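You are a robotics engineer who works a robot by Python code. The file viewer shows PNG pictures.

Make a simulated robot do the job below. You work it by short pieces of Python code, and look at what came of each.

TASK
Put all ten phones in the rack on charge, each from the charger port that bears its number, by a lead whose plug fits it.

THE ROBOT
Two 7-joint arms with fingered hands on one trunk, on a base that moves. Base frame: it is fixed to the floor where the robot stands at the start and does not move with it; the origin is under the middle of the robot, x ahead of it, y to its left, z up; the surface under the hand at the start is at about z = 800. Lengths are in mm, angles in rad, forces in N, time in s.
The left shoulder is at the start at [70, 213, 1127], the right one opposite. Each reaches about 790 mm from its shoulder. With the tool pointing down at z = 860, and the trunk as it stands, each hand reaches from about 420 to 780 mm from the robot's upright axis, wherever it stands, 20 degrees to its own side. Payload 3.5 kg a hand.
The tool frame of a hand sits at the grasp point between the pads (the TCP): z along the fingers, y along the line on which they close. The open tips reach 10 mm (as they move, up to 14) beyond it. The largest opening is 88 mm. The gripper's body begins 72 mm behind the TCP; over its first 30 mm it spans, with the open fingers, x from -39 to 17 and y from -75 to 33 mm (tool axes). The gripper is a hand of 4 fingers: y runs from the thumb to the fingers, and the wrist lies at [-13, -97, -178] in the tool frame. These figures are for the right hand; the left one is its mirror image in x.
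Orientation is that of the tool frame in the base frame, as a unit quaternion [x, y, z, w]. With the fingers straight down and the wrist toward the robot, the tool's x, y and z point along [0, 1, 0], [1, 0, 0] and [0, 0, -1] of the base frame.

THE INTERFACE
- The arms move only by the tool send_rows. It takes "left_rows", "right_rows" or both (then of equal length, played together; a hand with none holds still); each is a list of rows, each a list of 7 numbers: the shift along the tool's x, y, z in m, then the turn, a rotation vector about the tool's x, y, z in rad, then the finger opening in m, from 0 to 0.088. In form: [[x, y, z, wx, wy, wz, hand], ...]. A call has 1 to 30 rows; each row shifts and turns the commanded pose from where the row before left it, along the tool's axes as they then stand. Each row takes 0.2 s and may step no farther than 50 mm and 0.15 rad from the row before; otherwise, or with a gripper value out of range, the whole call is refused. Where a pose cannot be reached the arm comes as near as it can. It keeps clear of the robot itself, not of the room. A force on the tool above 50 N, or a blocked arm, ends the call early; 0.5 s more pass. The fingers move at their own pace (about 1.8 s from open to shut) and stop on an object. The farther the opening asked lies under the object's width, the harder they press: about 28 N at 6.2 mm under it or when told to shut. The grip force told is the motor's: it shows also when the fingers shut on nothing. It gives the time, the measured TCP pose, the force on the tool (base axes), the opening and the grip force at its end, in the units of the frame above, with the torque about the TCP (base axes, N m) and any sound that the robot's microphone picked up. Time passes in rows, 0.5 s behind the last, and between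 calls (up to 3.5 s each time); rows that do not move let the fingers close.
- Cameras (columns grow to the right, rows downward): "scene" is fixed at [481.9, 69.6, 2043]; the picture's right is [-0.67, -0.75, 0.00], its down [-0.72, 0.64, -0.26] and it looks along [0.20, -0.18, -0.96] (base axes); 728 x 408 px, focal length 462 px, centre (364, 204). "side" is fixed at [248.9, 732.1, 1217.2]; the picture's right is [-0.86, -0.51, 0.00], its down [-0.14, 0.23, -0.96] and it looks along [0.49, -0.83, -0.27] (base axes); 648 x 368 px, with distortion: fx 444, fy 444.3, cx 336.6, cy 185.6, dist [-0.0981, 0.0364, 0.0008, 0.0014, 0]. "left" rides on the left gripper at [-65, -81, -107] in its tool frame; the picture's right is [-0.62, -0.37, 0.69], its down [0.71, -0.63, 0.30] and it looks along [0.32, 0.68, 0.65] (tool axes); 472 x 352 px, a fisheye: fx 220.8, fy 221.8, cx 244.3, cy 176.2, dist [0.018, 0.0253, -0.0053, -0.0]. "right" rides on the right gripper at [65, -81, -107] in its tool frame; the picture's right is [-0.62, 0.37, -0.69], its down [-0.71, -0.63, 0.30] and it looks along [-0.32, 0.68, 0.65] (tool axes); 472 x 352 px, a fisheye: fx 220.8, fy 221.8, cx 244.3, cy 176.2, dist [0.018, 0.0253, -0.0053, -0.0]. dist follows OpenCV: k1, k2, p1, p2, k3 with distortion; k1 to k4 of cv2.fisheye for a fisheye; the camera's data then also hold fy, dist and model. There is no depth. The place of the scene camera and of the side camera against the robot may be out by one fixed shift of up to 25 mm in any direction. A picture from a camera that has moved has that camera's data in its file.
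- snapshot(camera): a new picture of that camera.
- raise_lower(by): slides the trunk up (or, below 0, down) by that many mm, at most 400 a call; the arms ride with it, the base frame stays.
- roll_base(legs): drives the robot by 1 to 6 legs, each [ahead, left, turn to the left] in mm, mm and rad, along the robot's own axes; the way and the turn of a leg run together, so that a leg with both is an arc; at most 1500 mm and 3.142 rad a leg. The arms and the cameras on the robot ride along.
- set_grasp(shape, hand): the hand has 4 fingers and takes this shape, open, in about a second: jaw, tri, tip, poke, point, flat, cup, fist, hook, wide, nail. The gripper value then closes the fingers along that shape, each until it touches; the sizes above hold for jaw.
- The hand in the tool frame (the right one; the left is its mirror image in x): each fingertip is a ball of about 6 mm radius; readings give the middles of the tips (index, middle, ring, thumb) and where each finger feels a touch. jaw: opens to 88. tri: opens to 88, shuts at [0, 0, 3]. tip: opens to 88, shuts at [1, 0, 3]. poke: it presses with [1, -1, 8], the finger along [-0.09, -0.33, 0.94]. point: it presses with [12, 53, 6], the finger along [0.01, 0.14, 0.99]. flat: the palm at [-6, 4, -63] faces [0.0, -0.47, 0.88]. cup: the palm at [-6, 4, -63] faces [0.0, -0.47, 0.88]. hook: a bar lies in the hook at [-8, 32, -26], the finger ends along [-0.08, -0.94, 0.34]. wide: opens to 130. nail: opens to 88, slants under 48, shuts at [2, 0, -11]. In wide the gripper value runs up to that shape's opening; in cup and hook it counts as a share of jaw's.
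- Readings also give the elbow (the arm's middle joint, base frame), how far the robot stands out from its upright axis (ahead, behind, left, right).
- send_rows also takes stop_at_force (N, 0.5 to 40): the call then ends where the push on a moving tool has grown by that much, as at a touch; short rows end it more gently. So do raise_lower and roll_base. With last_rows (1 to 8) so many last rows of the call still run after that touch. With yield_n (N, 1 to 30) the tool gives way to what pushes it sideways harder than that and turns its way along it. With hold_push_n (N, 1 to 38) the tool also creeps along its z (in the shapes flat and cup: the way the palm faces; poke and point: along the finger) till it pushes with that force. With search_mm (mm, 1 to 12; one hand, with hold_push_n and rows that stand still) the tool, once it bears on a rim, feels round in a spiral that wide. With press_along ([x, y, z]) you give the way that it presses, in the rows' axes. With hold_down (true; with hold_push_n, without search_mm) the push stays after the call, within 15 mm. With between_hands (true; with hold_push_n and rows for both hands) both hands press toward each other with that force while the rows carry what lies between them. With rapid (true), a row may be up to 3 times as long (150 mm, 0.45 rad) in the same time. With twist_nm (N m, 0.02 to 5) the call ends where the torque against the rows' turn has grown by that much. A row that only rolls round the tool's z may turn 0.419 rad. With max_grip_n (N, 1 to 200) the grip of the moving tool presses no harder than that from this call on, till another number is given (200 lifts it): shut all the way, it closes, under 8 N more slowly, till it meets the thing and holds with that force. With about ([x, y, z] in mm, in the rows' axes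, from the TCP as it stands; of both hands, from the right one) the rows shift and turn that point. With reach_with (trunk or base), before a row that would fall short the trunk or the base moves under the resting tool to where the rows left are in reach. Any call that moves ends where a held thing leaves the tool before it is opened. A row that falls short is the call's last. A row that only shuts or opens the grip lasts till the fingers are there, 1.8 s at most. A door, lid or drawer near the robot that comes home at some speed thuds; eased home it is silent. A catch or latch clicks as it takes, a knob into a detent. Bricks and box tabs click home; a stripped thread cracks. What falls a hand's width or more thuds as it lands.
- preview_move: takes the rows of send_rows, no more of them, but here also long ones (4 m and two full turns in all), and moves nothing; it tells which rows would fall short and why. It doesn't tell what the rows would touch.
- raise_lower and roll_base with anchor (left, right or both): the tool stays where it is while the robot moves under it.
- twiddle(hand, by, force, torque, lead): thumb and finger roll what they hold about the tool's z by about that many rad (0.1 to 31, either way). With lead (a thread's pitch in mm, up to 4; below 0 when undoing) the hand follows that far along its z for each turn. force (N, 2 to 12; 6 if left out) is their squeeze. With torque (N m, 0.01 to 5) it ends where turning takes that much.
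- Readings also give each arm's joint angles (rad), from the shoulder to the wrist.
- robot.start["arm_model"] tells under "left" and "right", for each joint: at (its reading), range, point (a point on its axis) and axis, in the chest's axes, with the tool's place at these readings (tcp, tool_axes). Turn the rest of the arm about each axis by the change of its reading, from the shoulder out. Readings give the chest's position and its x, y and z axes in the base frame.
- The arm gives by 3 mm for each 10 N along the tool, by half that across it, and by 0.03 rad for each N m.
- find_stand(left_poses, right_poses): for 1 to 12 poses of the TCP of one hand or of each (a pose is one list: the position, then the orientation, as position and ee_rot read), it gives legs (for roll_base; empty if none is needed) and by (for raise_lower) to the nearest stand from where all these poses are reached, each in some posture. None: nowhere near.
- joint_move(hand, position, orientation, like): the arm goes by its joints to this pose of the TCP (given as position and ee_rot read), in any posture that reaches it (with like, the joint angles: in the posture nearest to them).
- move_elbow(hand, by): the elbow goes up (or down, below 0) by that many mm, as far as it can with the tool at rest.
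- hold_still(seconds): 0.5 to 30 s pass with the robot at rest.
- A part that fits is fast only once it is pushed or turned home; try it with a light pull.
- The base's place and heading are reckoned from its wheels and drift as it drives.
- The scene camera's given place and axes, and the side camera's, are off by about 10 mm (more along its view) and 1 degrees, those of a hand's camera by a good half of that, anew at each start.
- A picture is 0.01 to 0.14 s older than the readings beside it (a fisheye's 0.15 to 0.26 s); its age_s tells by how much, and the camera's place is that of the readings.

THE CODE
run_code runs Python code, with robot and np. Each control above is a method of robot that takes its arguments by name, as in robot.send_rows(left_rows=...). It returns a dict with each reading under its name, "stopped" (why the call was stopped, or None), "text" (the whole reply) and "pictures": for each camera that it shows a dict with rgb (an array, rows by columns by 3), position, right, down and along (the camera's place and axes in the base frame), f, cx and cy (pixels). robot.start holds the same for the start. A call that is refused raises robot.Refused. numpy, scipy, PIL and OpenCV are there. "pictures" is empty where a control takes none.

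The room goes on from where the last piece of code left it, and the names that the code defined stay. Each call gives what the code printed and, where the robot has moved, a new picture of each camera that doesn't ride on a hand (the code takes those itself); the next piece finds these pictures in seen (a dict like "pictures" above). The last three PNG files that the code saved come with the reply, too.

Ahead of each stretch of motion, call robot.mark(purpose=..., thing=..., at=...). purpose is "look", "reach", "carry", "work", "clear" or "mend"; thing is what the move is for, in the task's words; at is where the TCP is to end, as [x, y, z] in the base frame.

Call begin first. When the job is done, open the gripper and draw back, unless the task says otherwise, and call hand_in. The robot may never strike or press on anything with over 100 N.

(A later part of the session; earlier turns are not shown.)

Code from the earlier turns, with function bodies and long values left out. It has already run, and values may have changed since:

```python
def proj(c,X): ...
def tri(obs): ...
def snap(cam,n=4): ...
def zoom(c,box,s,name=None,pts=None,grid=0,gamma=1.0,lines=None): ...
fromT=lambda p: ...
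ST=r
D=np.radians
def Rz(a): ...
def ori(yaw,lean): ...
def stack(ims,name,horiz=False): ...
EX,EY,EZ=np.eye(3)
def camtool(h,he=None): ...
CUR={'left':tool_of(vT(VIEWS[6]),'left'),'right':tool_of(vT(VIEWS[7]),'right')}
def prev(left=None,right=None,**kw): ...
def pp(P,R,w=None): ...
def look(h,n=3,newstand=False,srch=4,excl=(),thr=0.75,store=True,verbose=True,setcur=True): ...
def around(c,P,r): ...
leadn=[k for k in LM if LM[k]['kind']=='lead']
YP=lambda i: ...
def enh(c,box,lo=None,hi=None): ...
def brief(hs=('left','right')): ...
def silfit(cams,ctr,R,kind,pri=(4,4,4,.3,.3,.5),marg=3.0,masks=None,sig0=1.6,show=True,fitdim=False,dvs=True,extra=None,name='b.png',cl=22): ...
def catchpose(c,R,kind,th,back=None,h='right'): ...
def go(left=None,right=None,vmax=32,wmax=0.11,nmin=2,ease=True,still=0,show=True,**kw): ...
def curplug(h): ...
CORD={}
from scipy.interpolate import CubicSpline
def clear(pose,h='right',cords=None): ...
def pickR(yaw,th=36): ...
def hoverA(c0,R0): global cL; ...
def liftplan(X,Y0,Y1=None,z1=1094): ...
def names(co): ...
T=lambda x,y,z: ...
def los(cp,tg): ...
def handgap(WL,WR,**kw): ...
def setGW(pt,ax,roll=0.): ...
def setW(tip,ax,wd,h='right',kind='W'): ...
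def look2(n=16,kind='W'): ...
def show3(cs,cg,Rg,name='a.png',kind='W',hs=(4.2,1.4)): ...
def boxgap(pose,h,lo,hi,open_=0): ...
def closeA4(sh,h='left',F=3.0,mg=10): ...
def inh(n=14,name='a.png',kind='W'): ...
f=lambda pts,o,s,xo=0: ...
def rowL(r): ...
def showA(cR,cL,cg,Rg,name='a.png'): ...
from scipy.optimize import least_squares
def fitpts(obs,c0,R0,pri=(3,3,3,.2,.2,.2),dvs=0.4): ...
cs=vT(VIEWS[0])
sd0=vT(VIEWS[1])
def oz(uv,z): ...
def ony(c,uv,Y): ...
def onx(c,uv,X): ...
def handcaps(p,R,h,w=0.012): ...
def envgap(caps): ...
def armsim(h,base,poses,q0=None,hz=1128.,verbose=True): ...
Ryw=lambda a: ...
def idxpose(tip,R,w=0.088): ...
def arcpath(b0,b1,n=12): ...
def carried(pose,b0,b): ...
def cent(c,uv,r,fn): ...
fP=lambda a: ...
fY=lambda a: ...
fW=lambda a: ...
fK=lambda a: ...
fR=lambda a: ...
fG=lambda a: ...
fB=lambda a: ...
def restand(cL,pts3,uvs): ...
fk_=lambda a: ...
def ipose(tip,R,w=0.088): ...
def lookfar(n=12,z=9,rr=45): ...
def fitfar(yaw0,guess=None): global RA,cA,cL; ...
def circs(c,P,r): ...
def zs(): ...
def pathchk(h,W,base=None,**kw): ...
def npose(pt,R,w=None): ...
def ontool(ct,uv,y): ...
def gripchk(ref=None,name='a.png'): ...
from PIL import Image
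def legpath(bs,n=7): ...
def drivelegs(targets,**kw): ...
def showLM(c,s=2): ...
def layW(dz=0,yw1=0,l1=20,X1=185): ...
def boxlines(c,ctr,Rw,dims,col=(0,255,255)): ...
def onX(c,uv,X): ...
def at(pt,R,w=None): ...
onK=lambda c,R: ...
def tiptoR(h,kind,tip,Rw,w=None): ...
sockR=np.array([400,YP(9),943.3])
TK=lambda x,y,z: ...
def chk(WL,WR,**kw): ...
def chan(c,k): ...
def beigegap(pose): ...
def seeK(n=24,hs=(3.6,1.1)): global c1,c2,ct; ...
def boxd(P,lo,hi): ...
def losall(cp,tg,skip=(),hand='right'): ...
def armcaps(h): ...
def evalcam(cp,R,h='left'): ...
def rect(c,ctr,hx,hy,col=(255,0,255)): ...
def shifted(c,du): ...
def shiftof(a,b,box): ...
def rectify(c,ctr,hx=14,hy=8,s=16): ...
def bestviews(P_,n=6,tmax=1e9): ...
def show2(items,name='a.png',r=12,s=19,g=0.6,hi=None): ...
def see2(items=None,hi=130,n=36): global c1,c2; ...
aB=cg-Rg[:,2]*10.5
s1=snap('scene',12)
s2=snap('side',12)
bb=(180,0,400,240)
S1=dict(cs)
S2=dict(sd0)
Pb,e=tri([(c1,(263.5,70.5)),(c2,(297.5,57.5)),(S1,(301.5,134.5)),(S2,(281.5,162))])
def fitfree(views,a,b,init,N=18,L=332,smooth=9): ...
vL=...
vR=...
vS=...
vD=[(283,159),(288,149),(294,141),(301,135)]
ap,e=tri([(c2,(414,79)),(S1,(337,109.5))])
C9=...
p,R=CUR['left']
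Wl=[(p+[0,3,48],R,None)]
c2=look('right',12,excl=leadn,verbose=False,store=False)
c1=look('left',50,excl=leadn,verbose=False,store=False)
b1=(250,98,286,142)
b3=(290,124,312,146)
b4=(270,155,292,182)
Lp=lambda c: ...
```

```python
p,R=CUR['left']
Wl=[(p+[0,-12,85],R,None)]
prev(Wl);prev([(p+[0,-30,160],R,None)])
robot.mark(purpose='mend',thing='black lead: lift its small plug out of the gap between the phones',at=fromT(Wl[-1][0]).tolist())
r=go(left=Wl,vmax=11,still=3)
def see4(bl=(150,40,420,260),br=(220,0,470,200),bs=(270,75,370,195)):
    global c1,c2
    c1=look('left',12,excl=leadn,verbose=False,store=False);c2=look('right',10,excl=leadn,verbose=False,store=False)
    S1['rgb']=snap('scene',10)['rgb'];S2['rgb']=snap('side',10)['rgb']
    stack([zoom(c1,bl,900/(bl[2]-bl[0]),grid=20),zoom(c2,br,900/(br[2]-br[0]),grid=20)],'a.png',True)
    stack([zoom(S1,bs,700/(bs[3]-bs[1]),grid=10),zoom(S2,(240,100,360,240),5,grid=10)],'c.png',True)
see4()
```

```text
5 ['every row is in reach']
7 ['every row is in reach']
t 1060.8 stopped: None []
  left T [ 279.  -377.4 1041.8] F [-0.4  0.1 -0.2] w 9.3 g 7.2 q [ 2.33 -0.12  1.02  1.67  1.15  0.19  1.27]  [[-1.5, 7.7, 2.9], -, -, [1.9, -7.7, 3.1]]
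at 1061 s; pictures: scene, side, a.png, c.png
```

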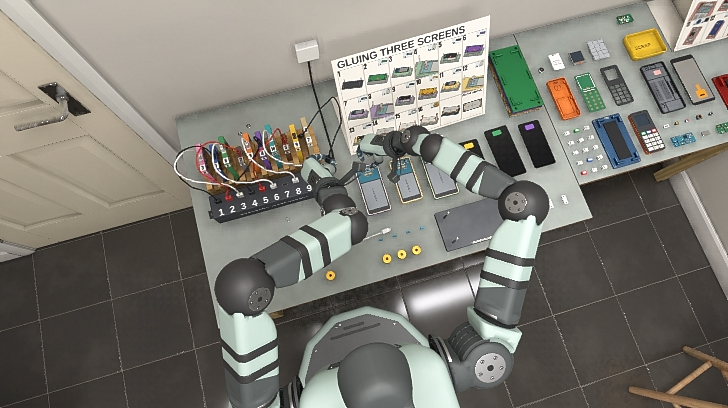

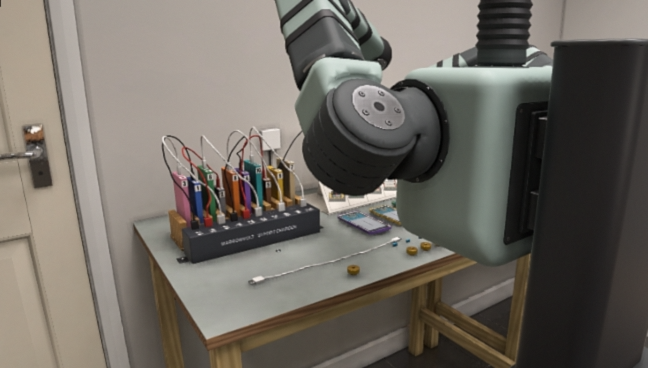

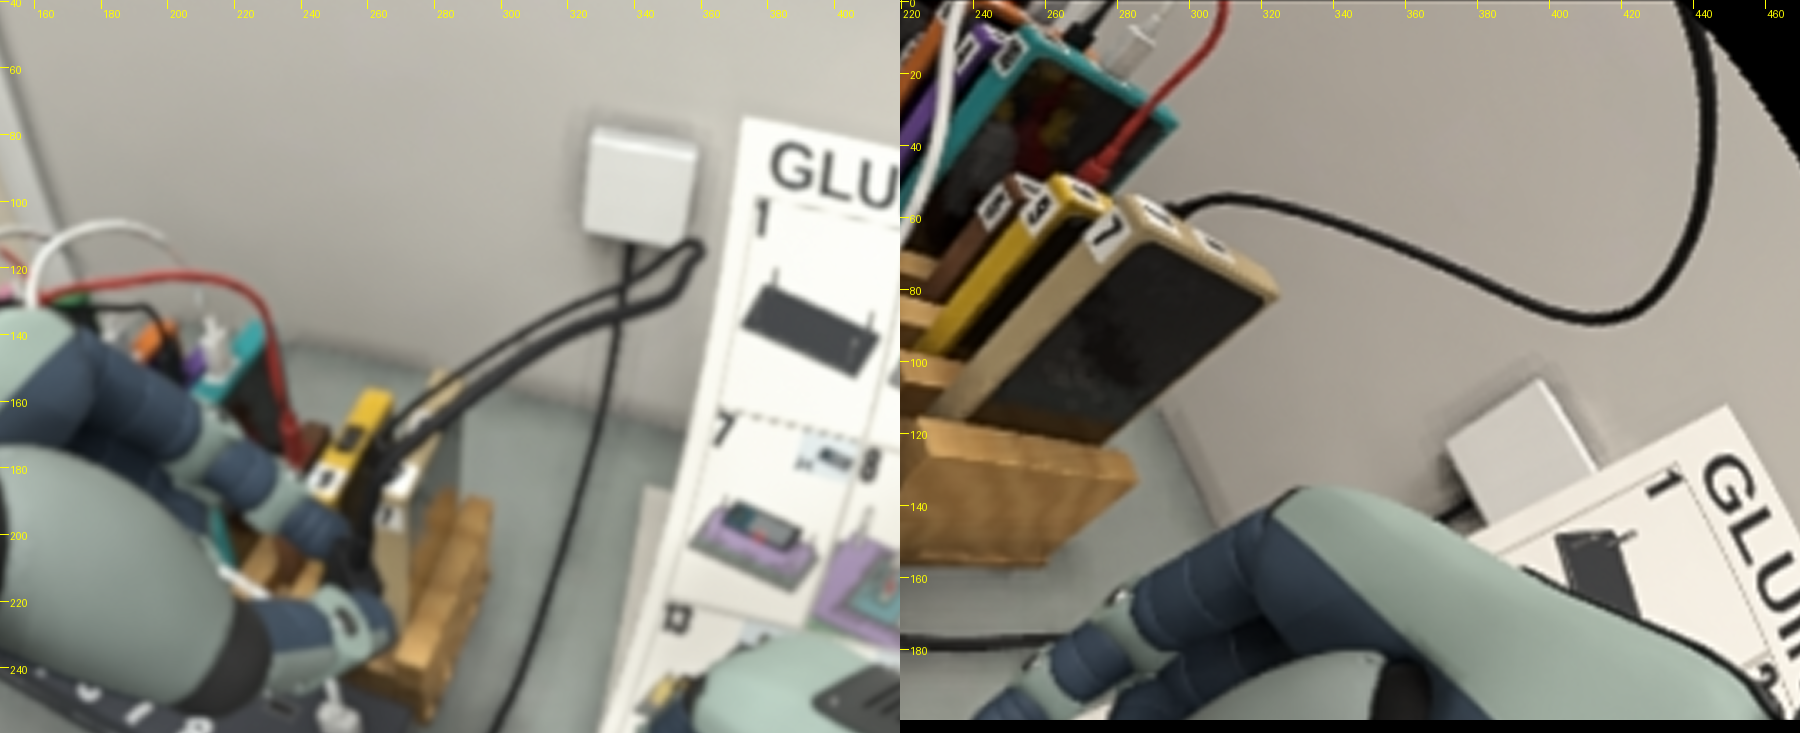

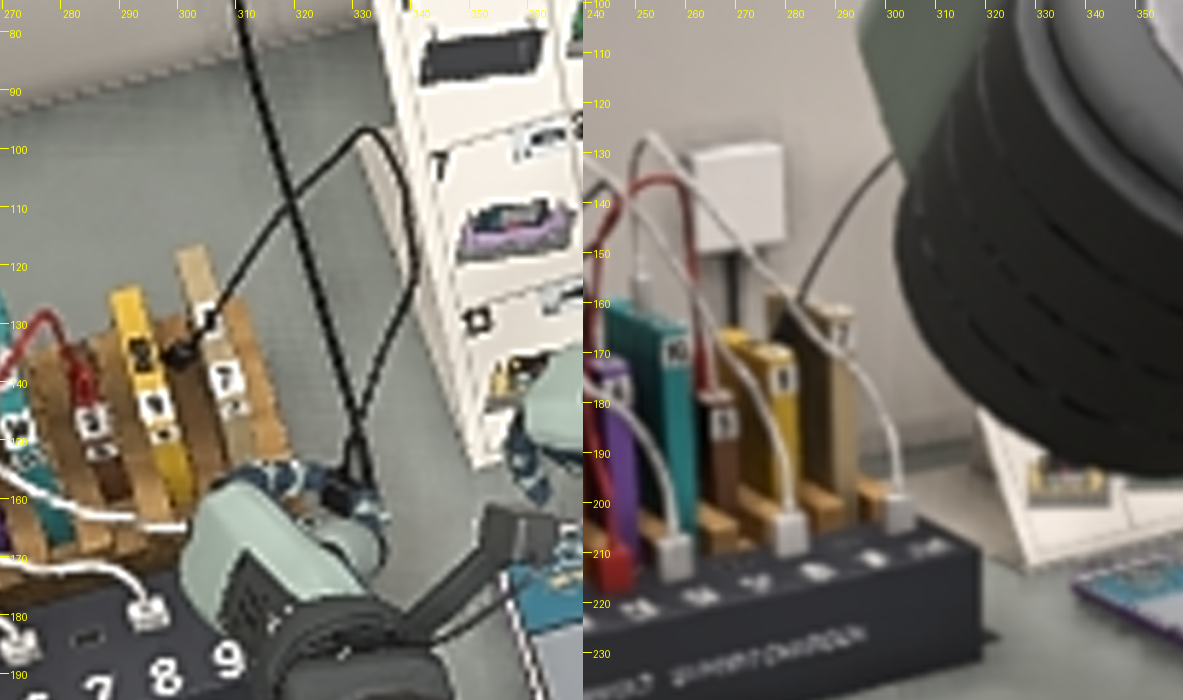

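```python
Wl=[pp([283,-362,1100],ori(D(40),D(-25))),pp([290,-345,1165],ori(D(30),D(-5)))]
prev(Wl);pathchk('left',Wl)
print(ST['trunk travel'] if 'trunk travel' in ST else [k for k in ST.keys()])
for W_ in ([pp([290,-330,1230],ori(D(25),D(5)))],[pp([260,-330,1180],ori(D(20),D(8)))]): prev(Wl+W_)
```

```text
8 ["left hand would fall short: row 7, 8 (row 7: the arm would meet the robot's body; short by 11.0 mm and 0.07 rad; the last pose is in reach with the trunk moved by -50.0 mm; with reach_with the robot looks for a place from which the rows are in reach)"]
{'n': 9, 'err': np.float64(8.0), 'mg': np.float64(0.0), 'armsign': np.float64(350.0), 'wall': 288, 'fr': 584, 'sign': 189}
['stopped', 'text', 't', 'left_position', 'left_ee_rot', 'left_contact_force', 'left_mean force', 'left_wrist_torque', 'left_width', 'left_grip_force', 'left_shape', 'left_fingertips', 'left_touch', 'left_joint angles', 'left_elbow', 'right_position', 'right_ee_rot', 'right_contact_force', 'right_mean force', 'right_wrist_torque', 'right_width', 'right_grip_force', 'right_shape', 'right_fingertips', 'right_joint angles', 'right_elbow', "left joints allow a turn about the tool's z of", 'trunk travel left (down, up)', 'robot x, y, heading', 'stands out', 'chest position', 'chest axes', 'pictures']
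10 ["left hand would fall short: row 7, 8, 9, 10 (row 7: the arm would meet the robot's body; short by 18.0 mm and 0.105 rad; the last pose is in reach with the trunk moved by 50.0 mm; with reach_with the robot looks for a place from which the rows are in reach)"]
11 ["left hand would fall short: row 7, 8, 9 (row 7: the arm would meet the robot's body; short by 11.0 mm and 0.07 rad; no clear posture reaches the last pose from here; it does with the base 100.0 mm ahead and 0.0 to the left; it does with the tool turned by [-0.035, -0.262, -0.035] rad about the base axes; with reach_with the robot looks for a place from which the rows are in reach)"]
at 1061 s; pictures: scene, side
```

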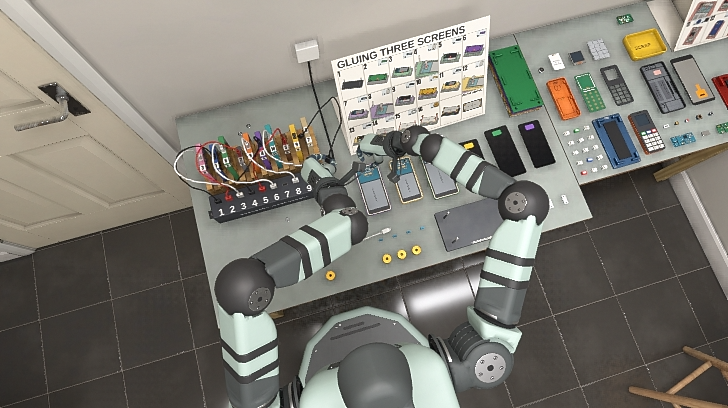

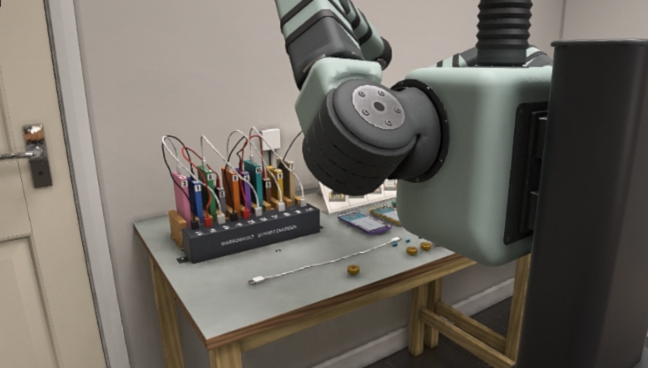

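```python
print(ST['trunk travel left (down, up)'],ST['chest position'])
import io,contextlib
def okp(WL=None,WR=None,**kw):
    f=io.StringIO()
    with contextlib.redirect_stdout(f): r=prev(WL,WR,**kw)
    return 'every row' in r['text']
for yaw in (48,30,10):
  for lean in (-41,-25,-10):
    out=[]
    for P_ in ([300,-340,1165],[320,-300,1200],[340,-280,1240],[310,-340,1240]):
        out.append(int(okp([pp(P_,ori(D(yaw),D(lean)))])))
    print(yaw,lean,out)
```

```text
[-692.0, 148.0] [327.8, 141.5, 1128.6]
48 -41 [1, 1, 1, 1]
48 -25 [1, 1, 1, 0]
48 -10 [0, 0, 0, 0]
30 -41 [1, 1, 1, 1]
30 -25 [1, 1, 1, 1]
30 -10 [1, 1, 0, 0]
10 -41 [1, 1, 1, 1]
10 -25 [1, 1, 1, 1]
10 -10 [1, 1, 1, 1]
at 1061 s; pictures: scene, side
```

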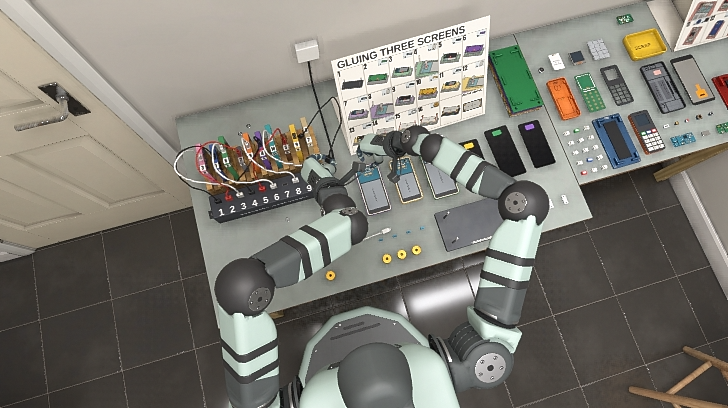

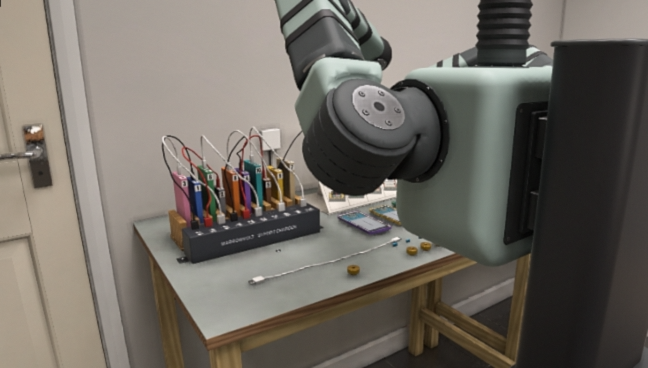

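```python
Wl=[pp([290,-362,1105],ori(D(41),D(-33))),pp([308,-338,1175],ori(D(32),D(-25)))]
assert okp(Wl)
robot.mark(purpose='mend',thing='black lead: lift its small plug out of the gap between the phones',at=fromT(Wl[-1][0]).tolist())
r=go(left=Wl,vmax=16,still=3,max_grip_n=12)
see4(bl=(170,90,420,320),br=(200,0,470,200),bs=(260,65,370,195))
```

```text
t 1064.2 stopped: None []
  left T [ 309.5 -333.8 1180.4] F [ 0.  -0.  -0.1] w 9.5 g 5.1 q [ 2.53 -0.03  0.94  1.25  1.04 -0.37  0.43]  [[0.1, 7.6, 3.3], -, -, [1.1, -7.7, 2.9]]
at 1067 s; pictures: scene, side, a.png, c.png
```

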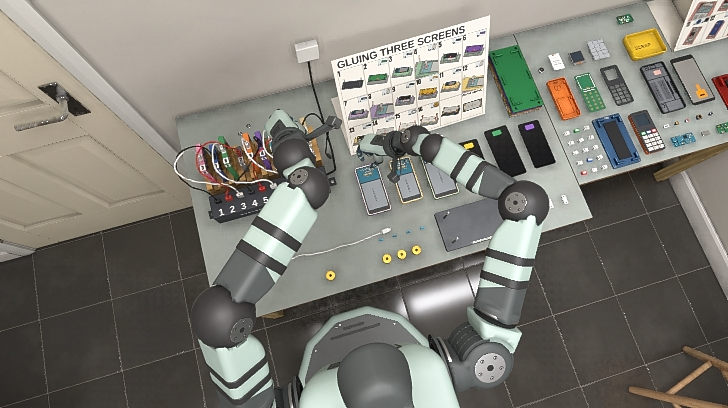

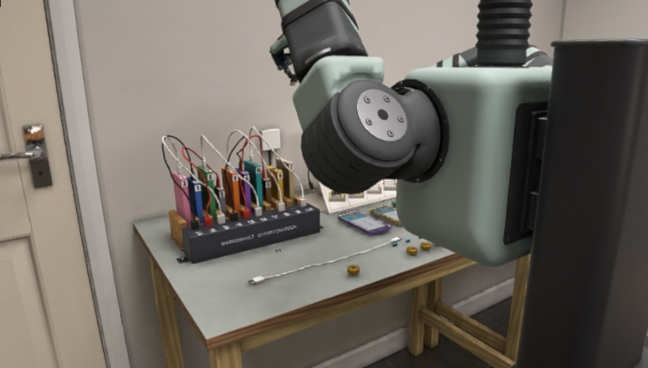

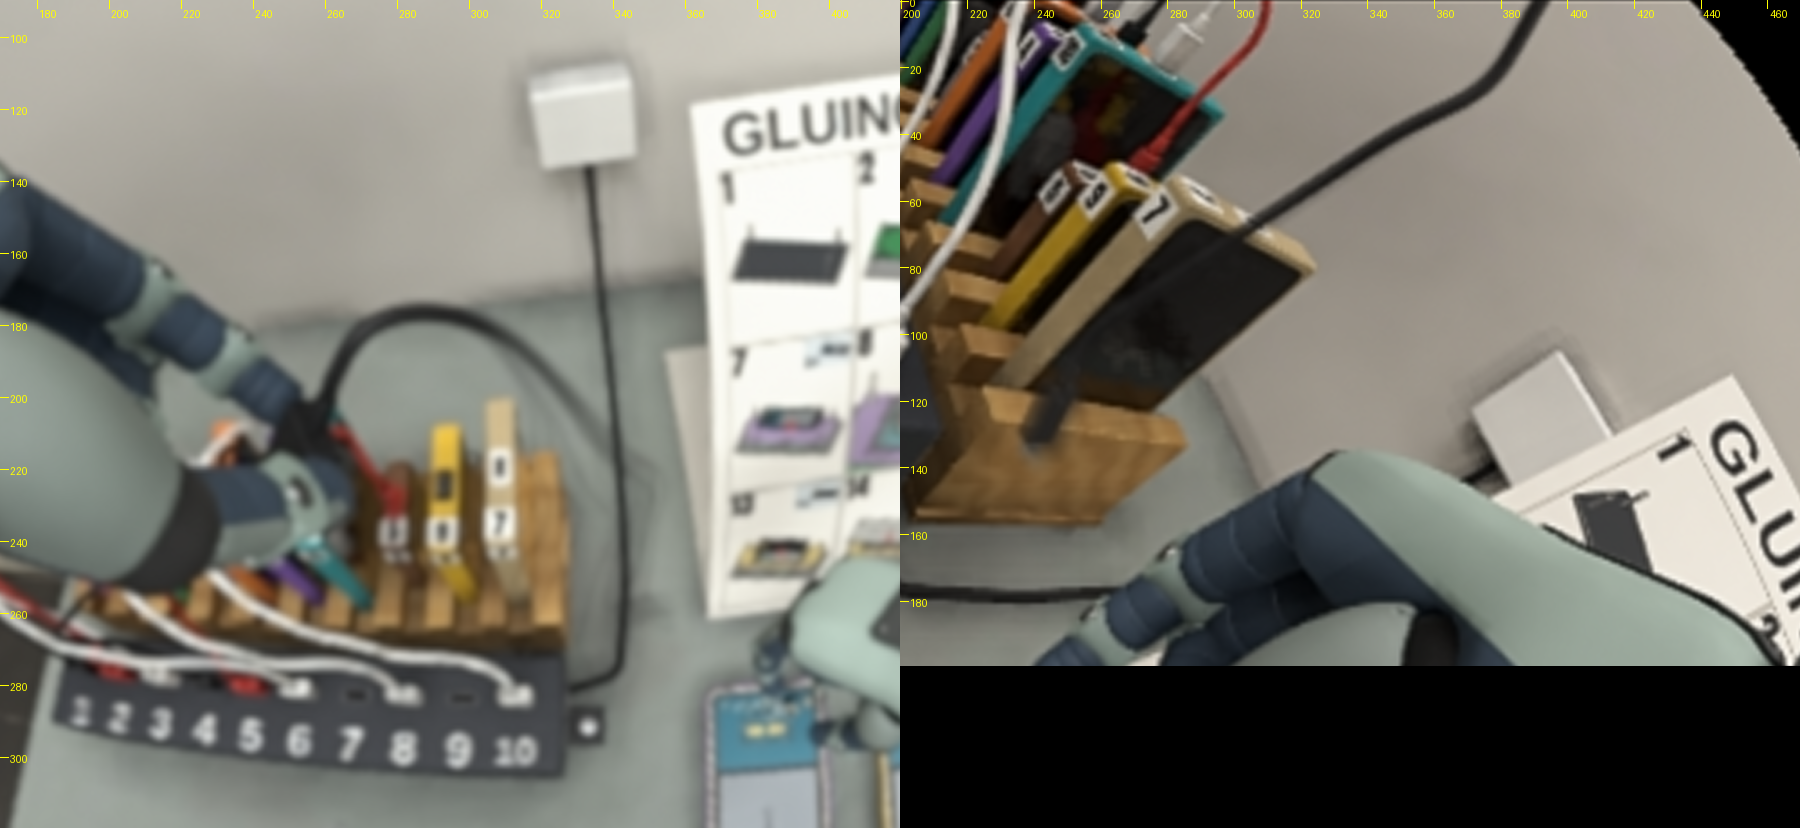

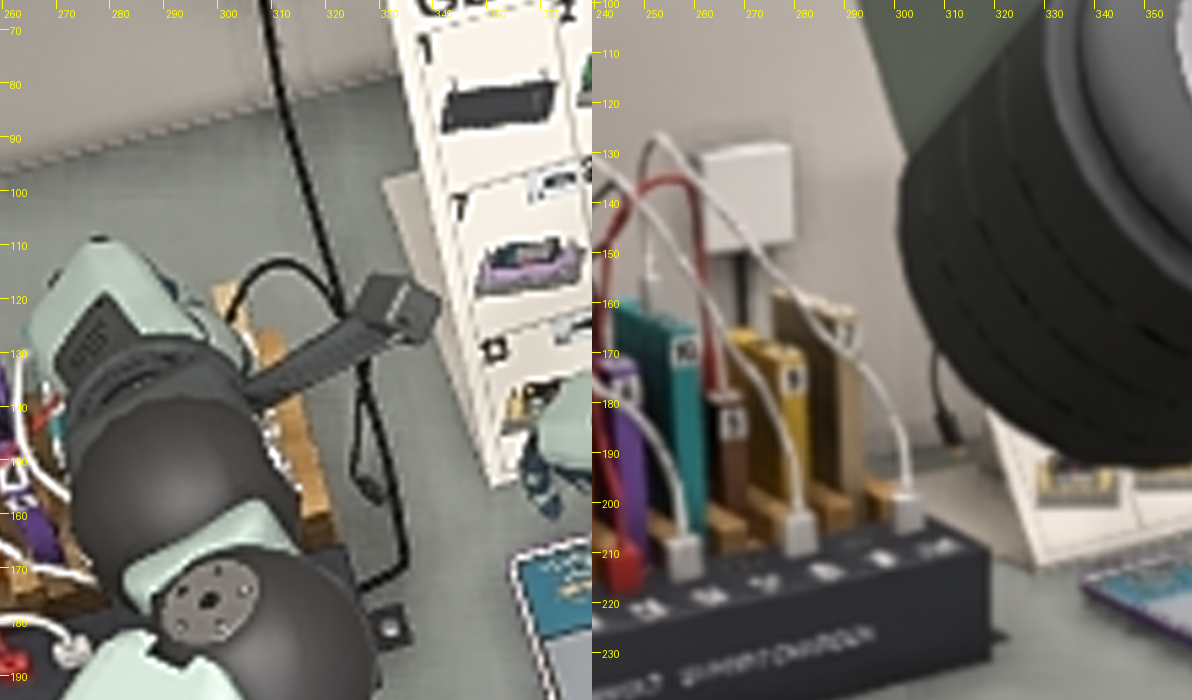

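```python
a=snap('right',1);a2=snap('right',1);print(np.abs(a['rgb']-a2['rgb'])[100:150,220:270].mean())
c1=look('left',24,excl=leadn,verbose=False,store=False);c2=look('right',24,excl=leadn,verbose=False,store=False)
S1['rgb']=snap('scene',24)['rgb'];S2['rgb']=snap('side',24)['rgb']
stack([zoom(c1,(300,200,370,290),8,grid=10),zoom(c2,(215,85,285,155),10,grid=10,gamma=0.7)],'a.png',True)
stack([zoom(S1,(310,130,345,170),16,grid=5),zoom(S2,(295,160,330,200),16,grid=5)],'c.png',True)
brief()
```

```text
6.4773335
t 1064.2 stopped: None []
  left T [ 309.5 -333.8 1180.4] F [ 0.  -0.  -0.1] w 9.5 g 5.1 q [ 2.53 -0.03  0.94  1.25  1.04 -0.37  0.43]  [[0.1, 7.6, 3.3], -, -, [1.1, -7.7, 2.9]]
  right T [ 294.4 -484.5  914.3] F [-0.4 -0.2 -0.3] w 20.4 g 0.1 q [ 2.06  0.58  0.72  1.49  0.3  -0.4  -1.08]
at 1067 s; pictures: a.png, c.png
```

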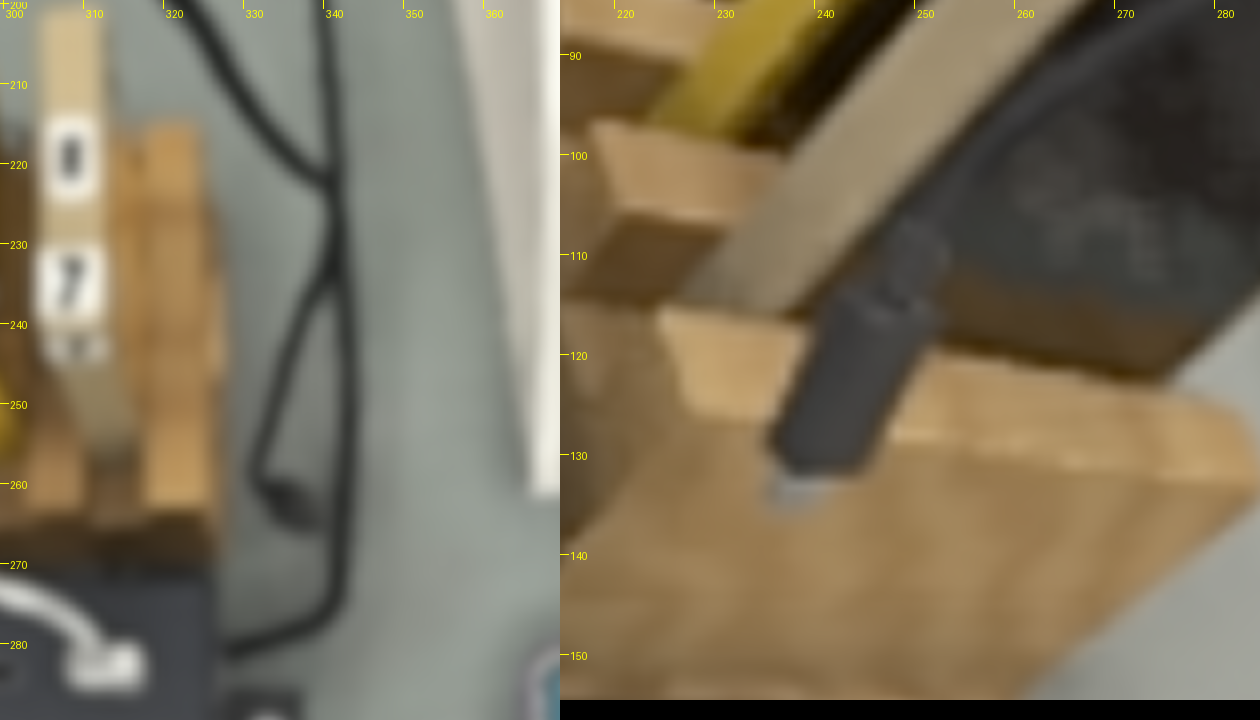

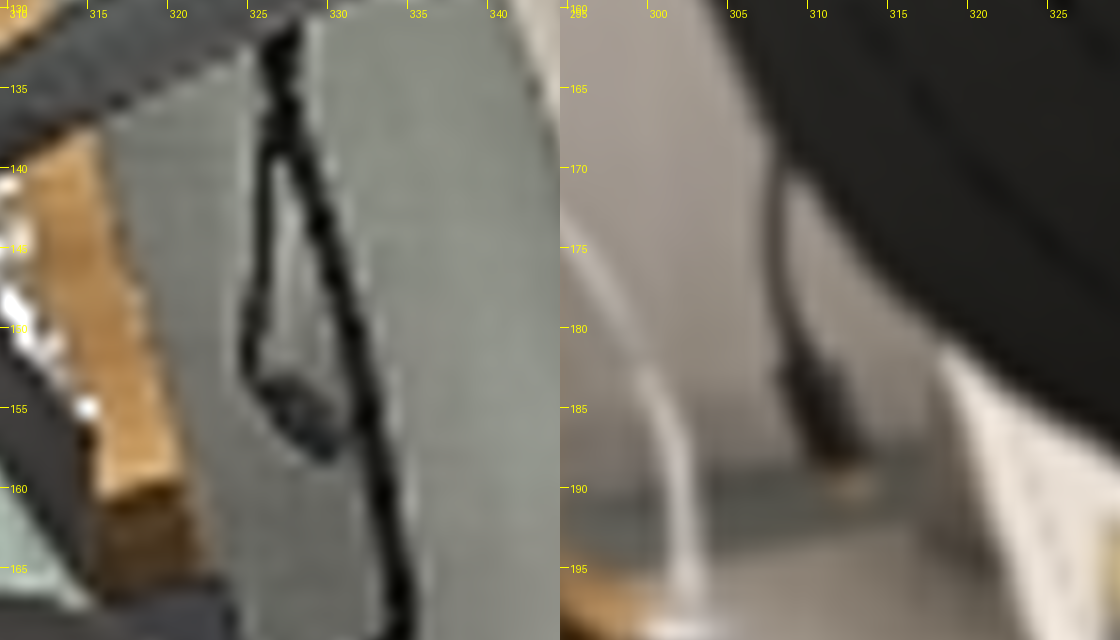

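```python
Bk,e=tri([(c1,(333,261)),(c2,(247,114.5)),(S1,(326.7,154.3)),(S2,(310,182))]);print(Bk,e)
Fr,e=tri([(c1,(337.5,264)),(c2,(239,130.5)),(S1,(329.7,157.3)),(S2,(312.3,188))]);print(Fr,e,np.linalg.norm(Fr-Bk))
ax=(Fr-Bk)/np.linalg.norm(Fr-Bk);print(ax)
def Rfrom(ax,wd):
    ax=np.array(ax,float);ax/=np.linalg.norm(ax);y=np.array(wd,float);y=y-ax*(y@ax);y/=np.linalg.norm(y);return np.array([np.cross(y,ax),y,ax]).T
res={}
for ro in (-45,0,45,90):
    print('--',ro);res[ro]=silfit([(c2,1.0),(c1,1.0),(S1,0.6),(S2,0.6)],(Bk+Fr)/2,Rfrom(ax,Rz(D(ro))@EX),'K',cl=8,dvs=0.6,name='b%d.png'%ro)
stack([Image.open('b%d.png'%k).resize((760,380)) for k in(-45,0,45,90)],'b.png')
```

```text
[ 340.26 -389.14  908.61] [array([0.7, 0.3]), array([ 1.3, -0.9]), array([0.2, 0.3]), array([-0.6,  0.3])]
[ 338.31 -396.01  891.87] [array([0.1, 0.4]), array([ 0.1, -1.2]), array([ 0.3, -0.4]), array([-0. ,  0.4])] 18.199938366858394
[-0.11 -0.38 -0.92]
-- -45
ctr [ 337.05 -394.26  901.69] axis [-0.03 -0.52 -0.85] width dir [ 0.88 -0.43  0.22] 
 q [-3.11 -0.31 -0.46] [ -8.61  -4.86 -12.4 ] sd [1.01 0.5  0.69] [0.78 1.91 3.94] dim [ 5.8 10.2 19.2] px [ 0.56  0.33 -1.01  0.48 -0.25  0.48  0.8  -0.17] cost 175.8
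-- 0
ctr [ 337.32 -394.75  901.98] axis [-0.09 -0.5  -0.86] width dir [ 0.93  0.27 -0.25] 
 q [-2.67 -2.03 -0.57] [  0.43  -7.62 -20.09] sd [0.8  0.82 0.69] [1.69 1.33 1.94] dim [ 5.8 10.2 19.2] px [ 0.04  0.13 -0.44 -0.03 -0.08  0.03  0.32 -0.13] cost 154.0
-- 45
ctr [ 337.3  -394.75  901.99] axis [-0.1  -0.5  -0.86] width dir [ 0.93  0.27 -0.26] 
 q [-0.49 -3.34 -0.58] [ 3.57 -6.67 23.34] sd [0.49 1.04 0.69] [1.95 0.94 1.93] dim [ 5.8 10.2 19.2] px [ 0.01  0.11 -0.41 -0.07 -0.08  0.01  0.32 -0.12] cost 150.1
-- 90
ctr [ 338.44 -393.82  900.71] axis [-0.09 -0.41 -0.91] width dir [ 0.34  0.84 -0.42] 
 q [ 0.89 -1.3   0.12] [ 1.91 -1.38 22.5 ] sd [0.88 0.82 0.73] [2.25 1.51 2.16] dim [ 5.8 10.2 19.2] px [ 0.07  0.14 -0.49 -0.06 -0.15  0.11  0.44 -0.19] cost 135.1
at 1067 s; pictures: b45.png, b90.png, b.png
```

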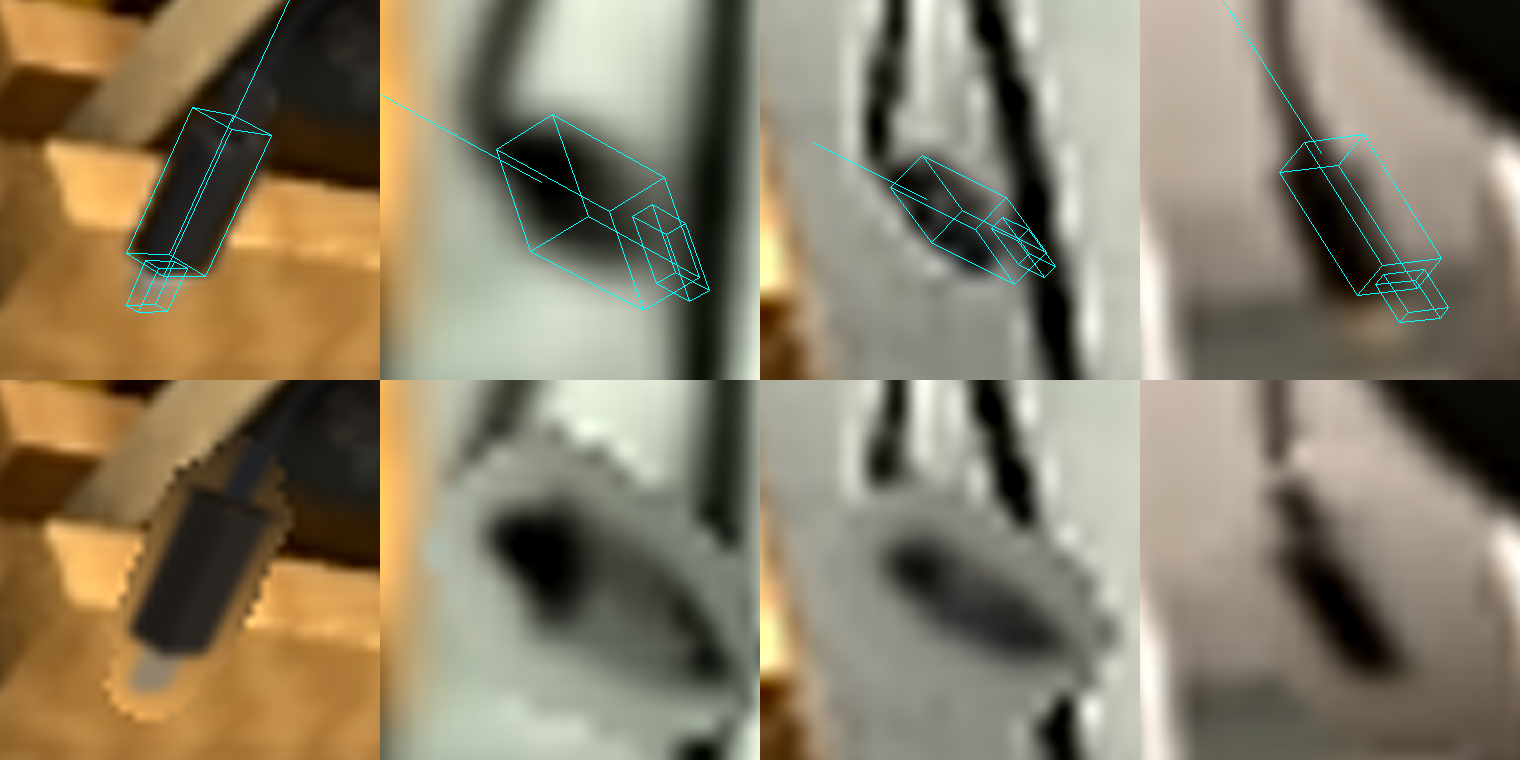

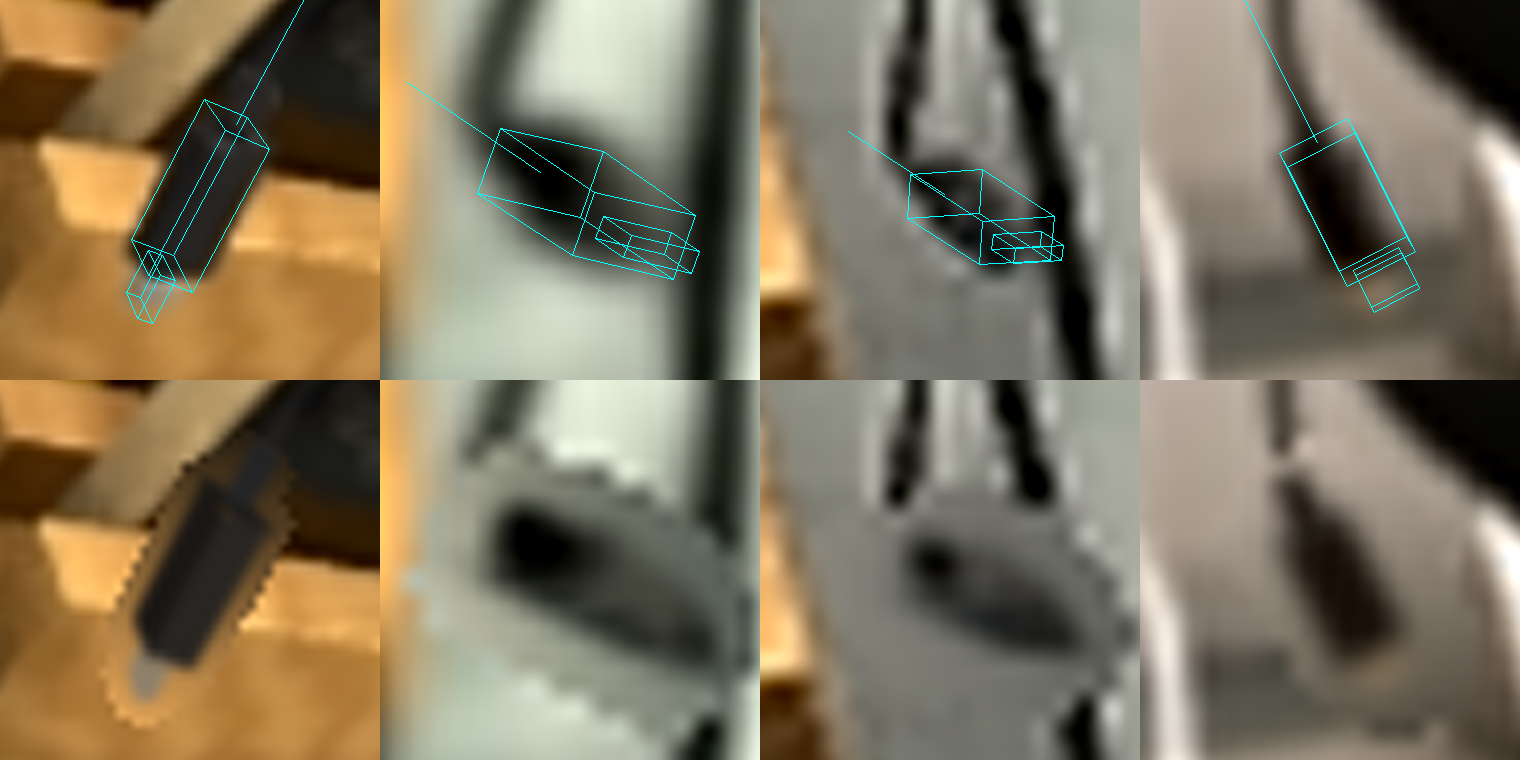

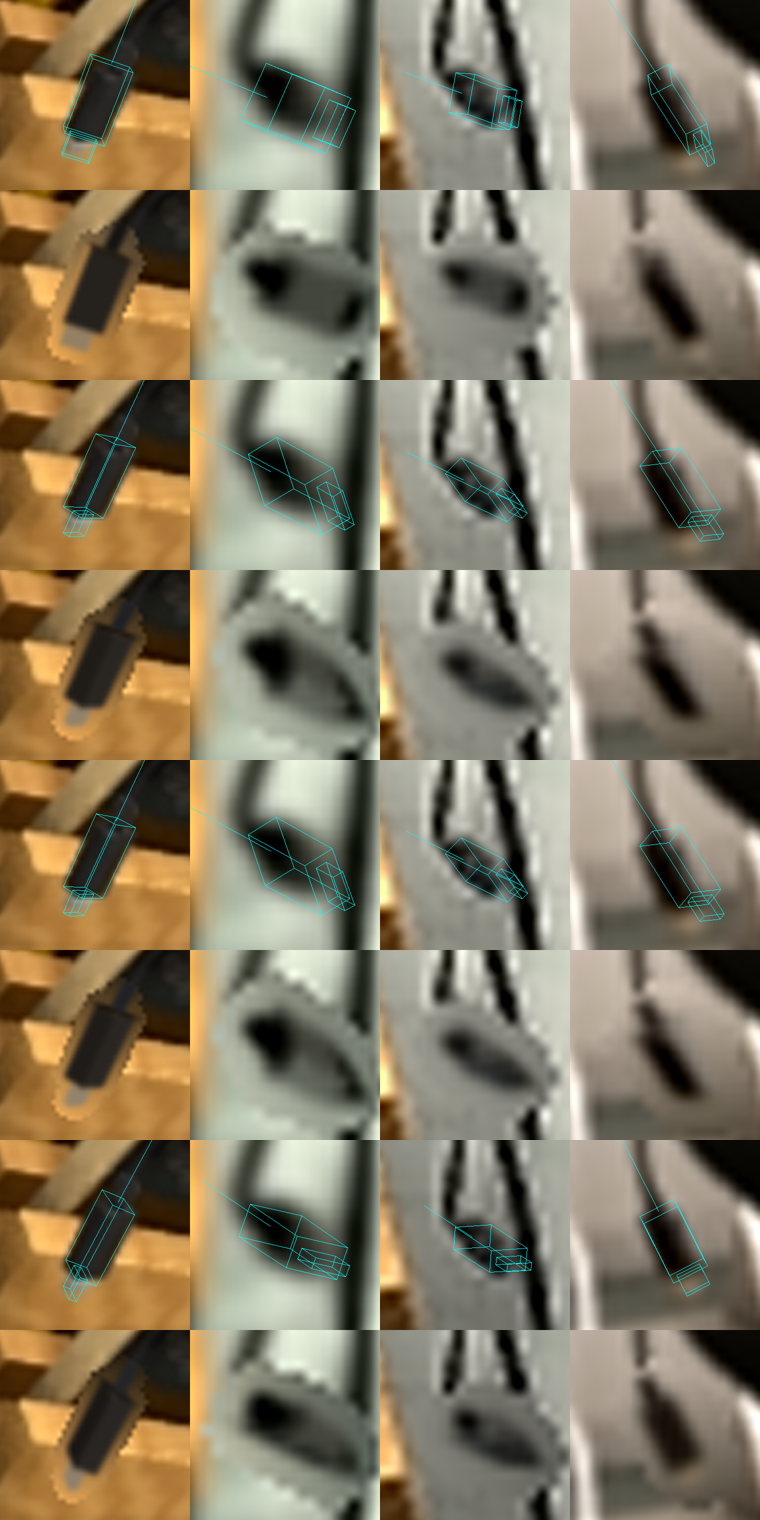

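```python
cg,Rg=curplug('left');aB=cg-Rg[:,2]*10.5
vR=[(250,107),(256,99),(270,88),(305,66),(345,42),(377,26),(391,2)]
vL=[(331,257),(334,246),(340,232),(340,223),(333,216),(323,200),(305,181),(287,176),(268,184),(260,199)]
vS=[(325,152),(326,145),(326.3,138),(326.5,131),(322,121),(313,113),(305,116),(302,122)]
vD=[(308.5,178),(307.8,174),(308,170)]
b_=np.array([339.5,-389.8,909.5])
C9=fitfree([(c1,vL,1.5),(c2,vR,1.5),(S1,vS,0.8),(S2,vD,0.7)],aB,b_,np.array([aB,aB+[25,-30,5],aB+[45,-60,-60],[370,-410,1030],b_]),N=20,smooth=5)
print(C9[::5].round())
for k in(-4,-8,-14,-20,-27,-35): d=C9[k]-C9[-1];print(np.linalg.norm(d).round(),(d/np.linalg.norm(d)).round(2))
stack([zoom(c1,(230,150,380,290),4,lines=[proj(c1,C9)]),zoom(c2,(220,0,420,150),3.5,lines=[proj(c2,C9)]),zoom(S1,(290,100,350,170),7,lines=[proj(S1,C9)])],'a.png',True)
```

```text
cost 10.9 len 316.0
[[ 311. -342. 1180.]
 [ 320. -349. 1185.]
 [ 329. -356. 1184.]
 [ 336. -363. 1177.]
 [ 341. -369. 1166.]
 [ 344. -373. 1154.]
 [ 347. -376. 1142.]
 [ 349. -379. 1129.]
 [ 351. -381. 1116.]
 [ 353. -385. 1103.]
 [ 355. -388. 1090.]
 [ 356. -391. 1077.]
 [ 357. -392. 1064.]
 [ 358. -396. 1051.]
 [ 358. -400. 1039.]
 [ 354. -399. 1026.]
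 [ 350. -397. 1013.]
 [ 348. -395. 1000.]
 [ 347. -393.  986.]
 [ 345. -391.  973.]
 [ 343. -389.  960.]
 [ 341. -387.  946.]
 [ 340. -385.  933.]
 [ 339. -386.  920.]]
8.0 [-0.11  0.38  0.92]
19.0 [-0.02  0.26  0.97]
34.0 [0.05 0.1  0.99]
50.0 [0.07 0.01 1.  ]
69.0 [ 0.09 -0.03  1.  ]
91.0 [ 0.1  -0.06  0.99]
at 1067 s; pictures: a.png
```

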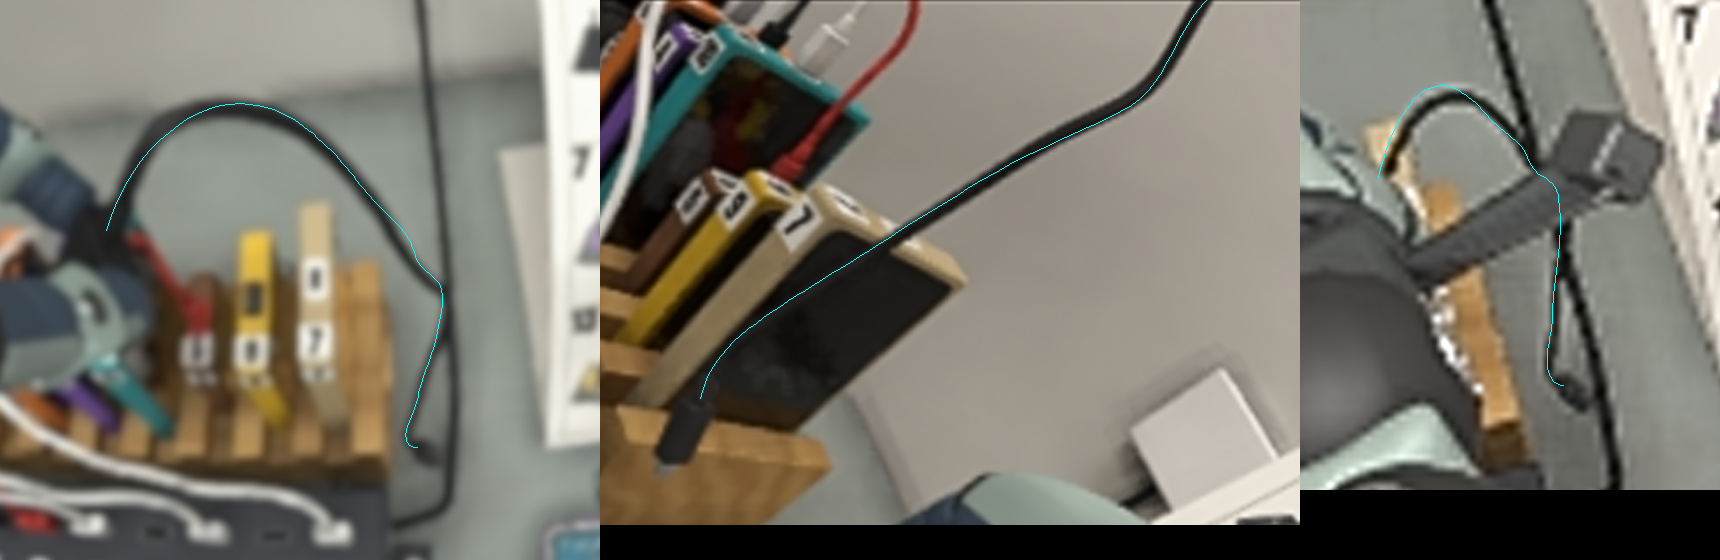

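```python
CORD.pop(9,None)
cOld=c2
cP=np.array([338,-394,901.3]);RP=Rfrom([-0.1,-0.43,-0.9],Rz(D(25))@EX)
print(RP.round(2))
pt,Rt=catchpose(cP,RP,'K',D(50),back=4.6);print(pt,Rt.round(2))
CP=(pt-Rt@np.array([0.5,-0.7,2.3]),Rt,0.024)
PRE=(CP[0]-Rt[:,0]*30,Rt,0.024)
print(PRE[0],PRE[0]+Rt@camtool('right')['position'],okp(None,[PRE,CP]),beigegap(CP),clear(CP,'right'),clear(CP,'right',{9:C9}),clear(PRE,'right',{9:C9}))
pathchk('right',[PRE,CP]);print(handgap([(*CUR['left'],None)],[PRE,CP]))
```

```text
[[-0.39  0.91 -0.1 ]
 [ 0.85  0.32 -0.43]
 [-0.36 -0.25 -0.9 ]]
[ 338.46 -392.03  905.43] [[-0.24  0.91 -0.33]
 [ 0.92  0.32  0.21]
 [ 0.3  -0.25 -0.92]]
[ 347.11 -420.46  898.18] [ 293.89 -409.8  1032.52] True (np.float64(23.4), 5) {} {9: (5, 0, [340, -390, 910])} {}
{'n': 9, 'err': np.float64(0.0), 'mg': np.float64(0.53), 'armsign': np.float64(125.0), 'wall': 204, 'fr': 407, 'sign': 26}
[207, 205, 190, 172, 153, 135, 118, 106, 98]
at 1067 s; pictures: scene, side
```

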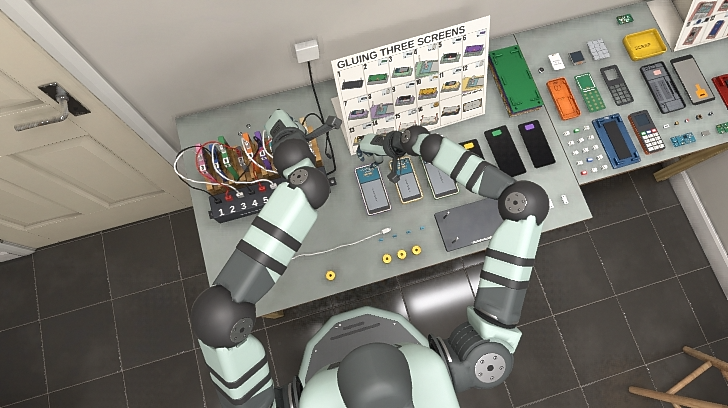

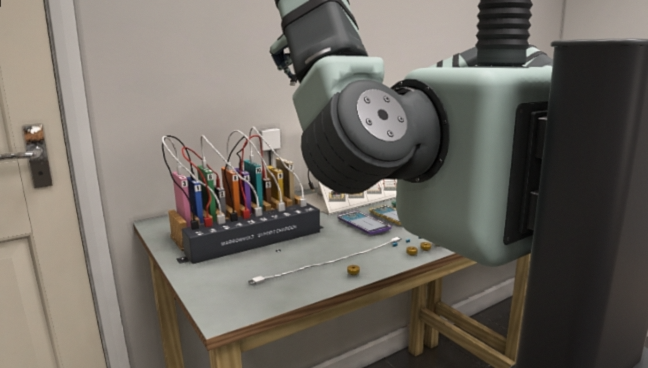

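```python
PRE=(CP[0]-Rt[:,0]*26,Rt,0.024)
robot.mark(purpose='mend',thing='small plug of the black lead: grip it again',at=fromT(CP[0]).tolist())
r=go(right=[PRE],vmax=22,still=3)
```

```text
t 1070.3 stopped: None []
  right T [ 348.1 -416.3  902. ] F [-0.2  0.1  0.1] w 22.8 g 0.0 q [ 1.88  0.2   0.8   0.98  0.53 -0.59 -0.62]
at 1070 s; pictures: scene, side
```

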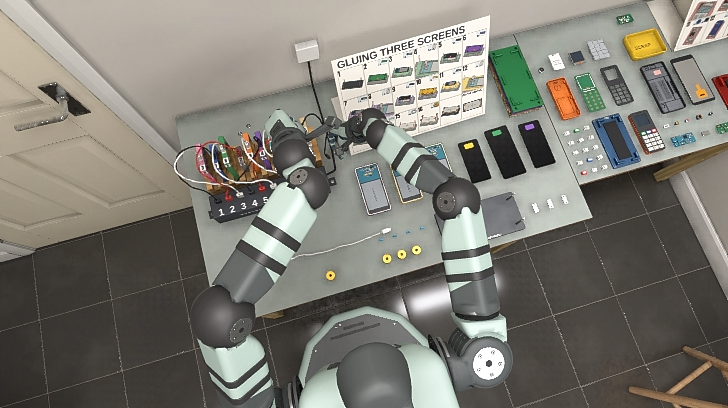

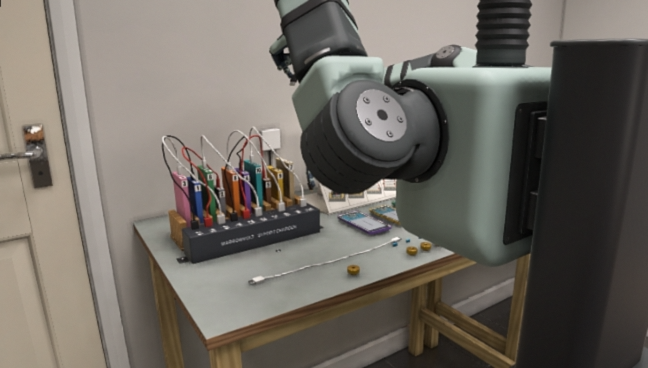

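```python
def four(ctr,r2=30,n=24):
    global c1,c2
    c1=look('left',n,excl=leadn,verbose=False,store=False);c2=look('right',n,excl=leadn,verbose=False,store=False)
    S1['rgb']=snap('scene',n)['rgb'];S2['rgb']=snap('side',n)['rgb']
    ims=[]
    for c,r_ in((c2,r2),(c1,14),(S1,10),(S2,10)):
        b=around(c,ctr,r_);ims.append(zoom(enh(c,b),b,470/(b[2]-b[0]),grid=5,gamma=0.7,pts=proj(c,ctr)))
    stack(ims,'a.png',True)
four(cP)
zoom(c2,(0,0,472,352),2,'c.png')
```

```text
at 1070 s; pictures: a.png, c.png
```

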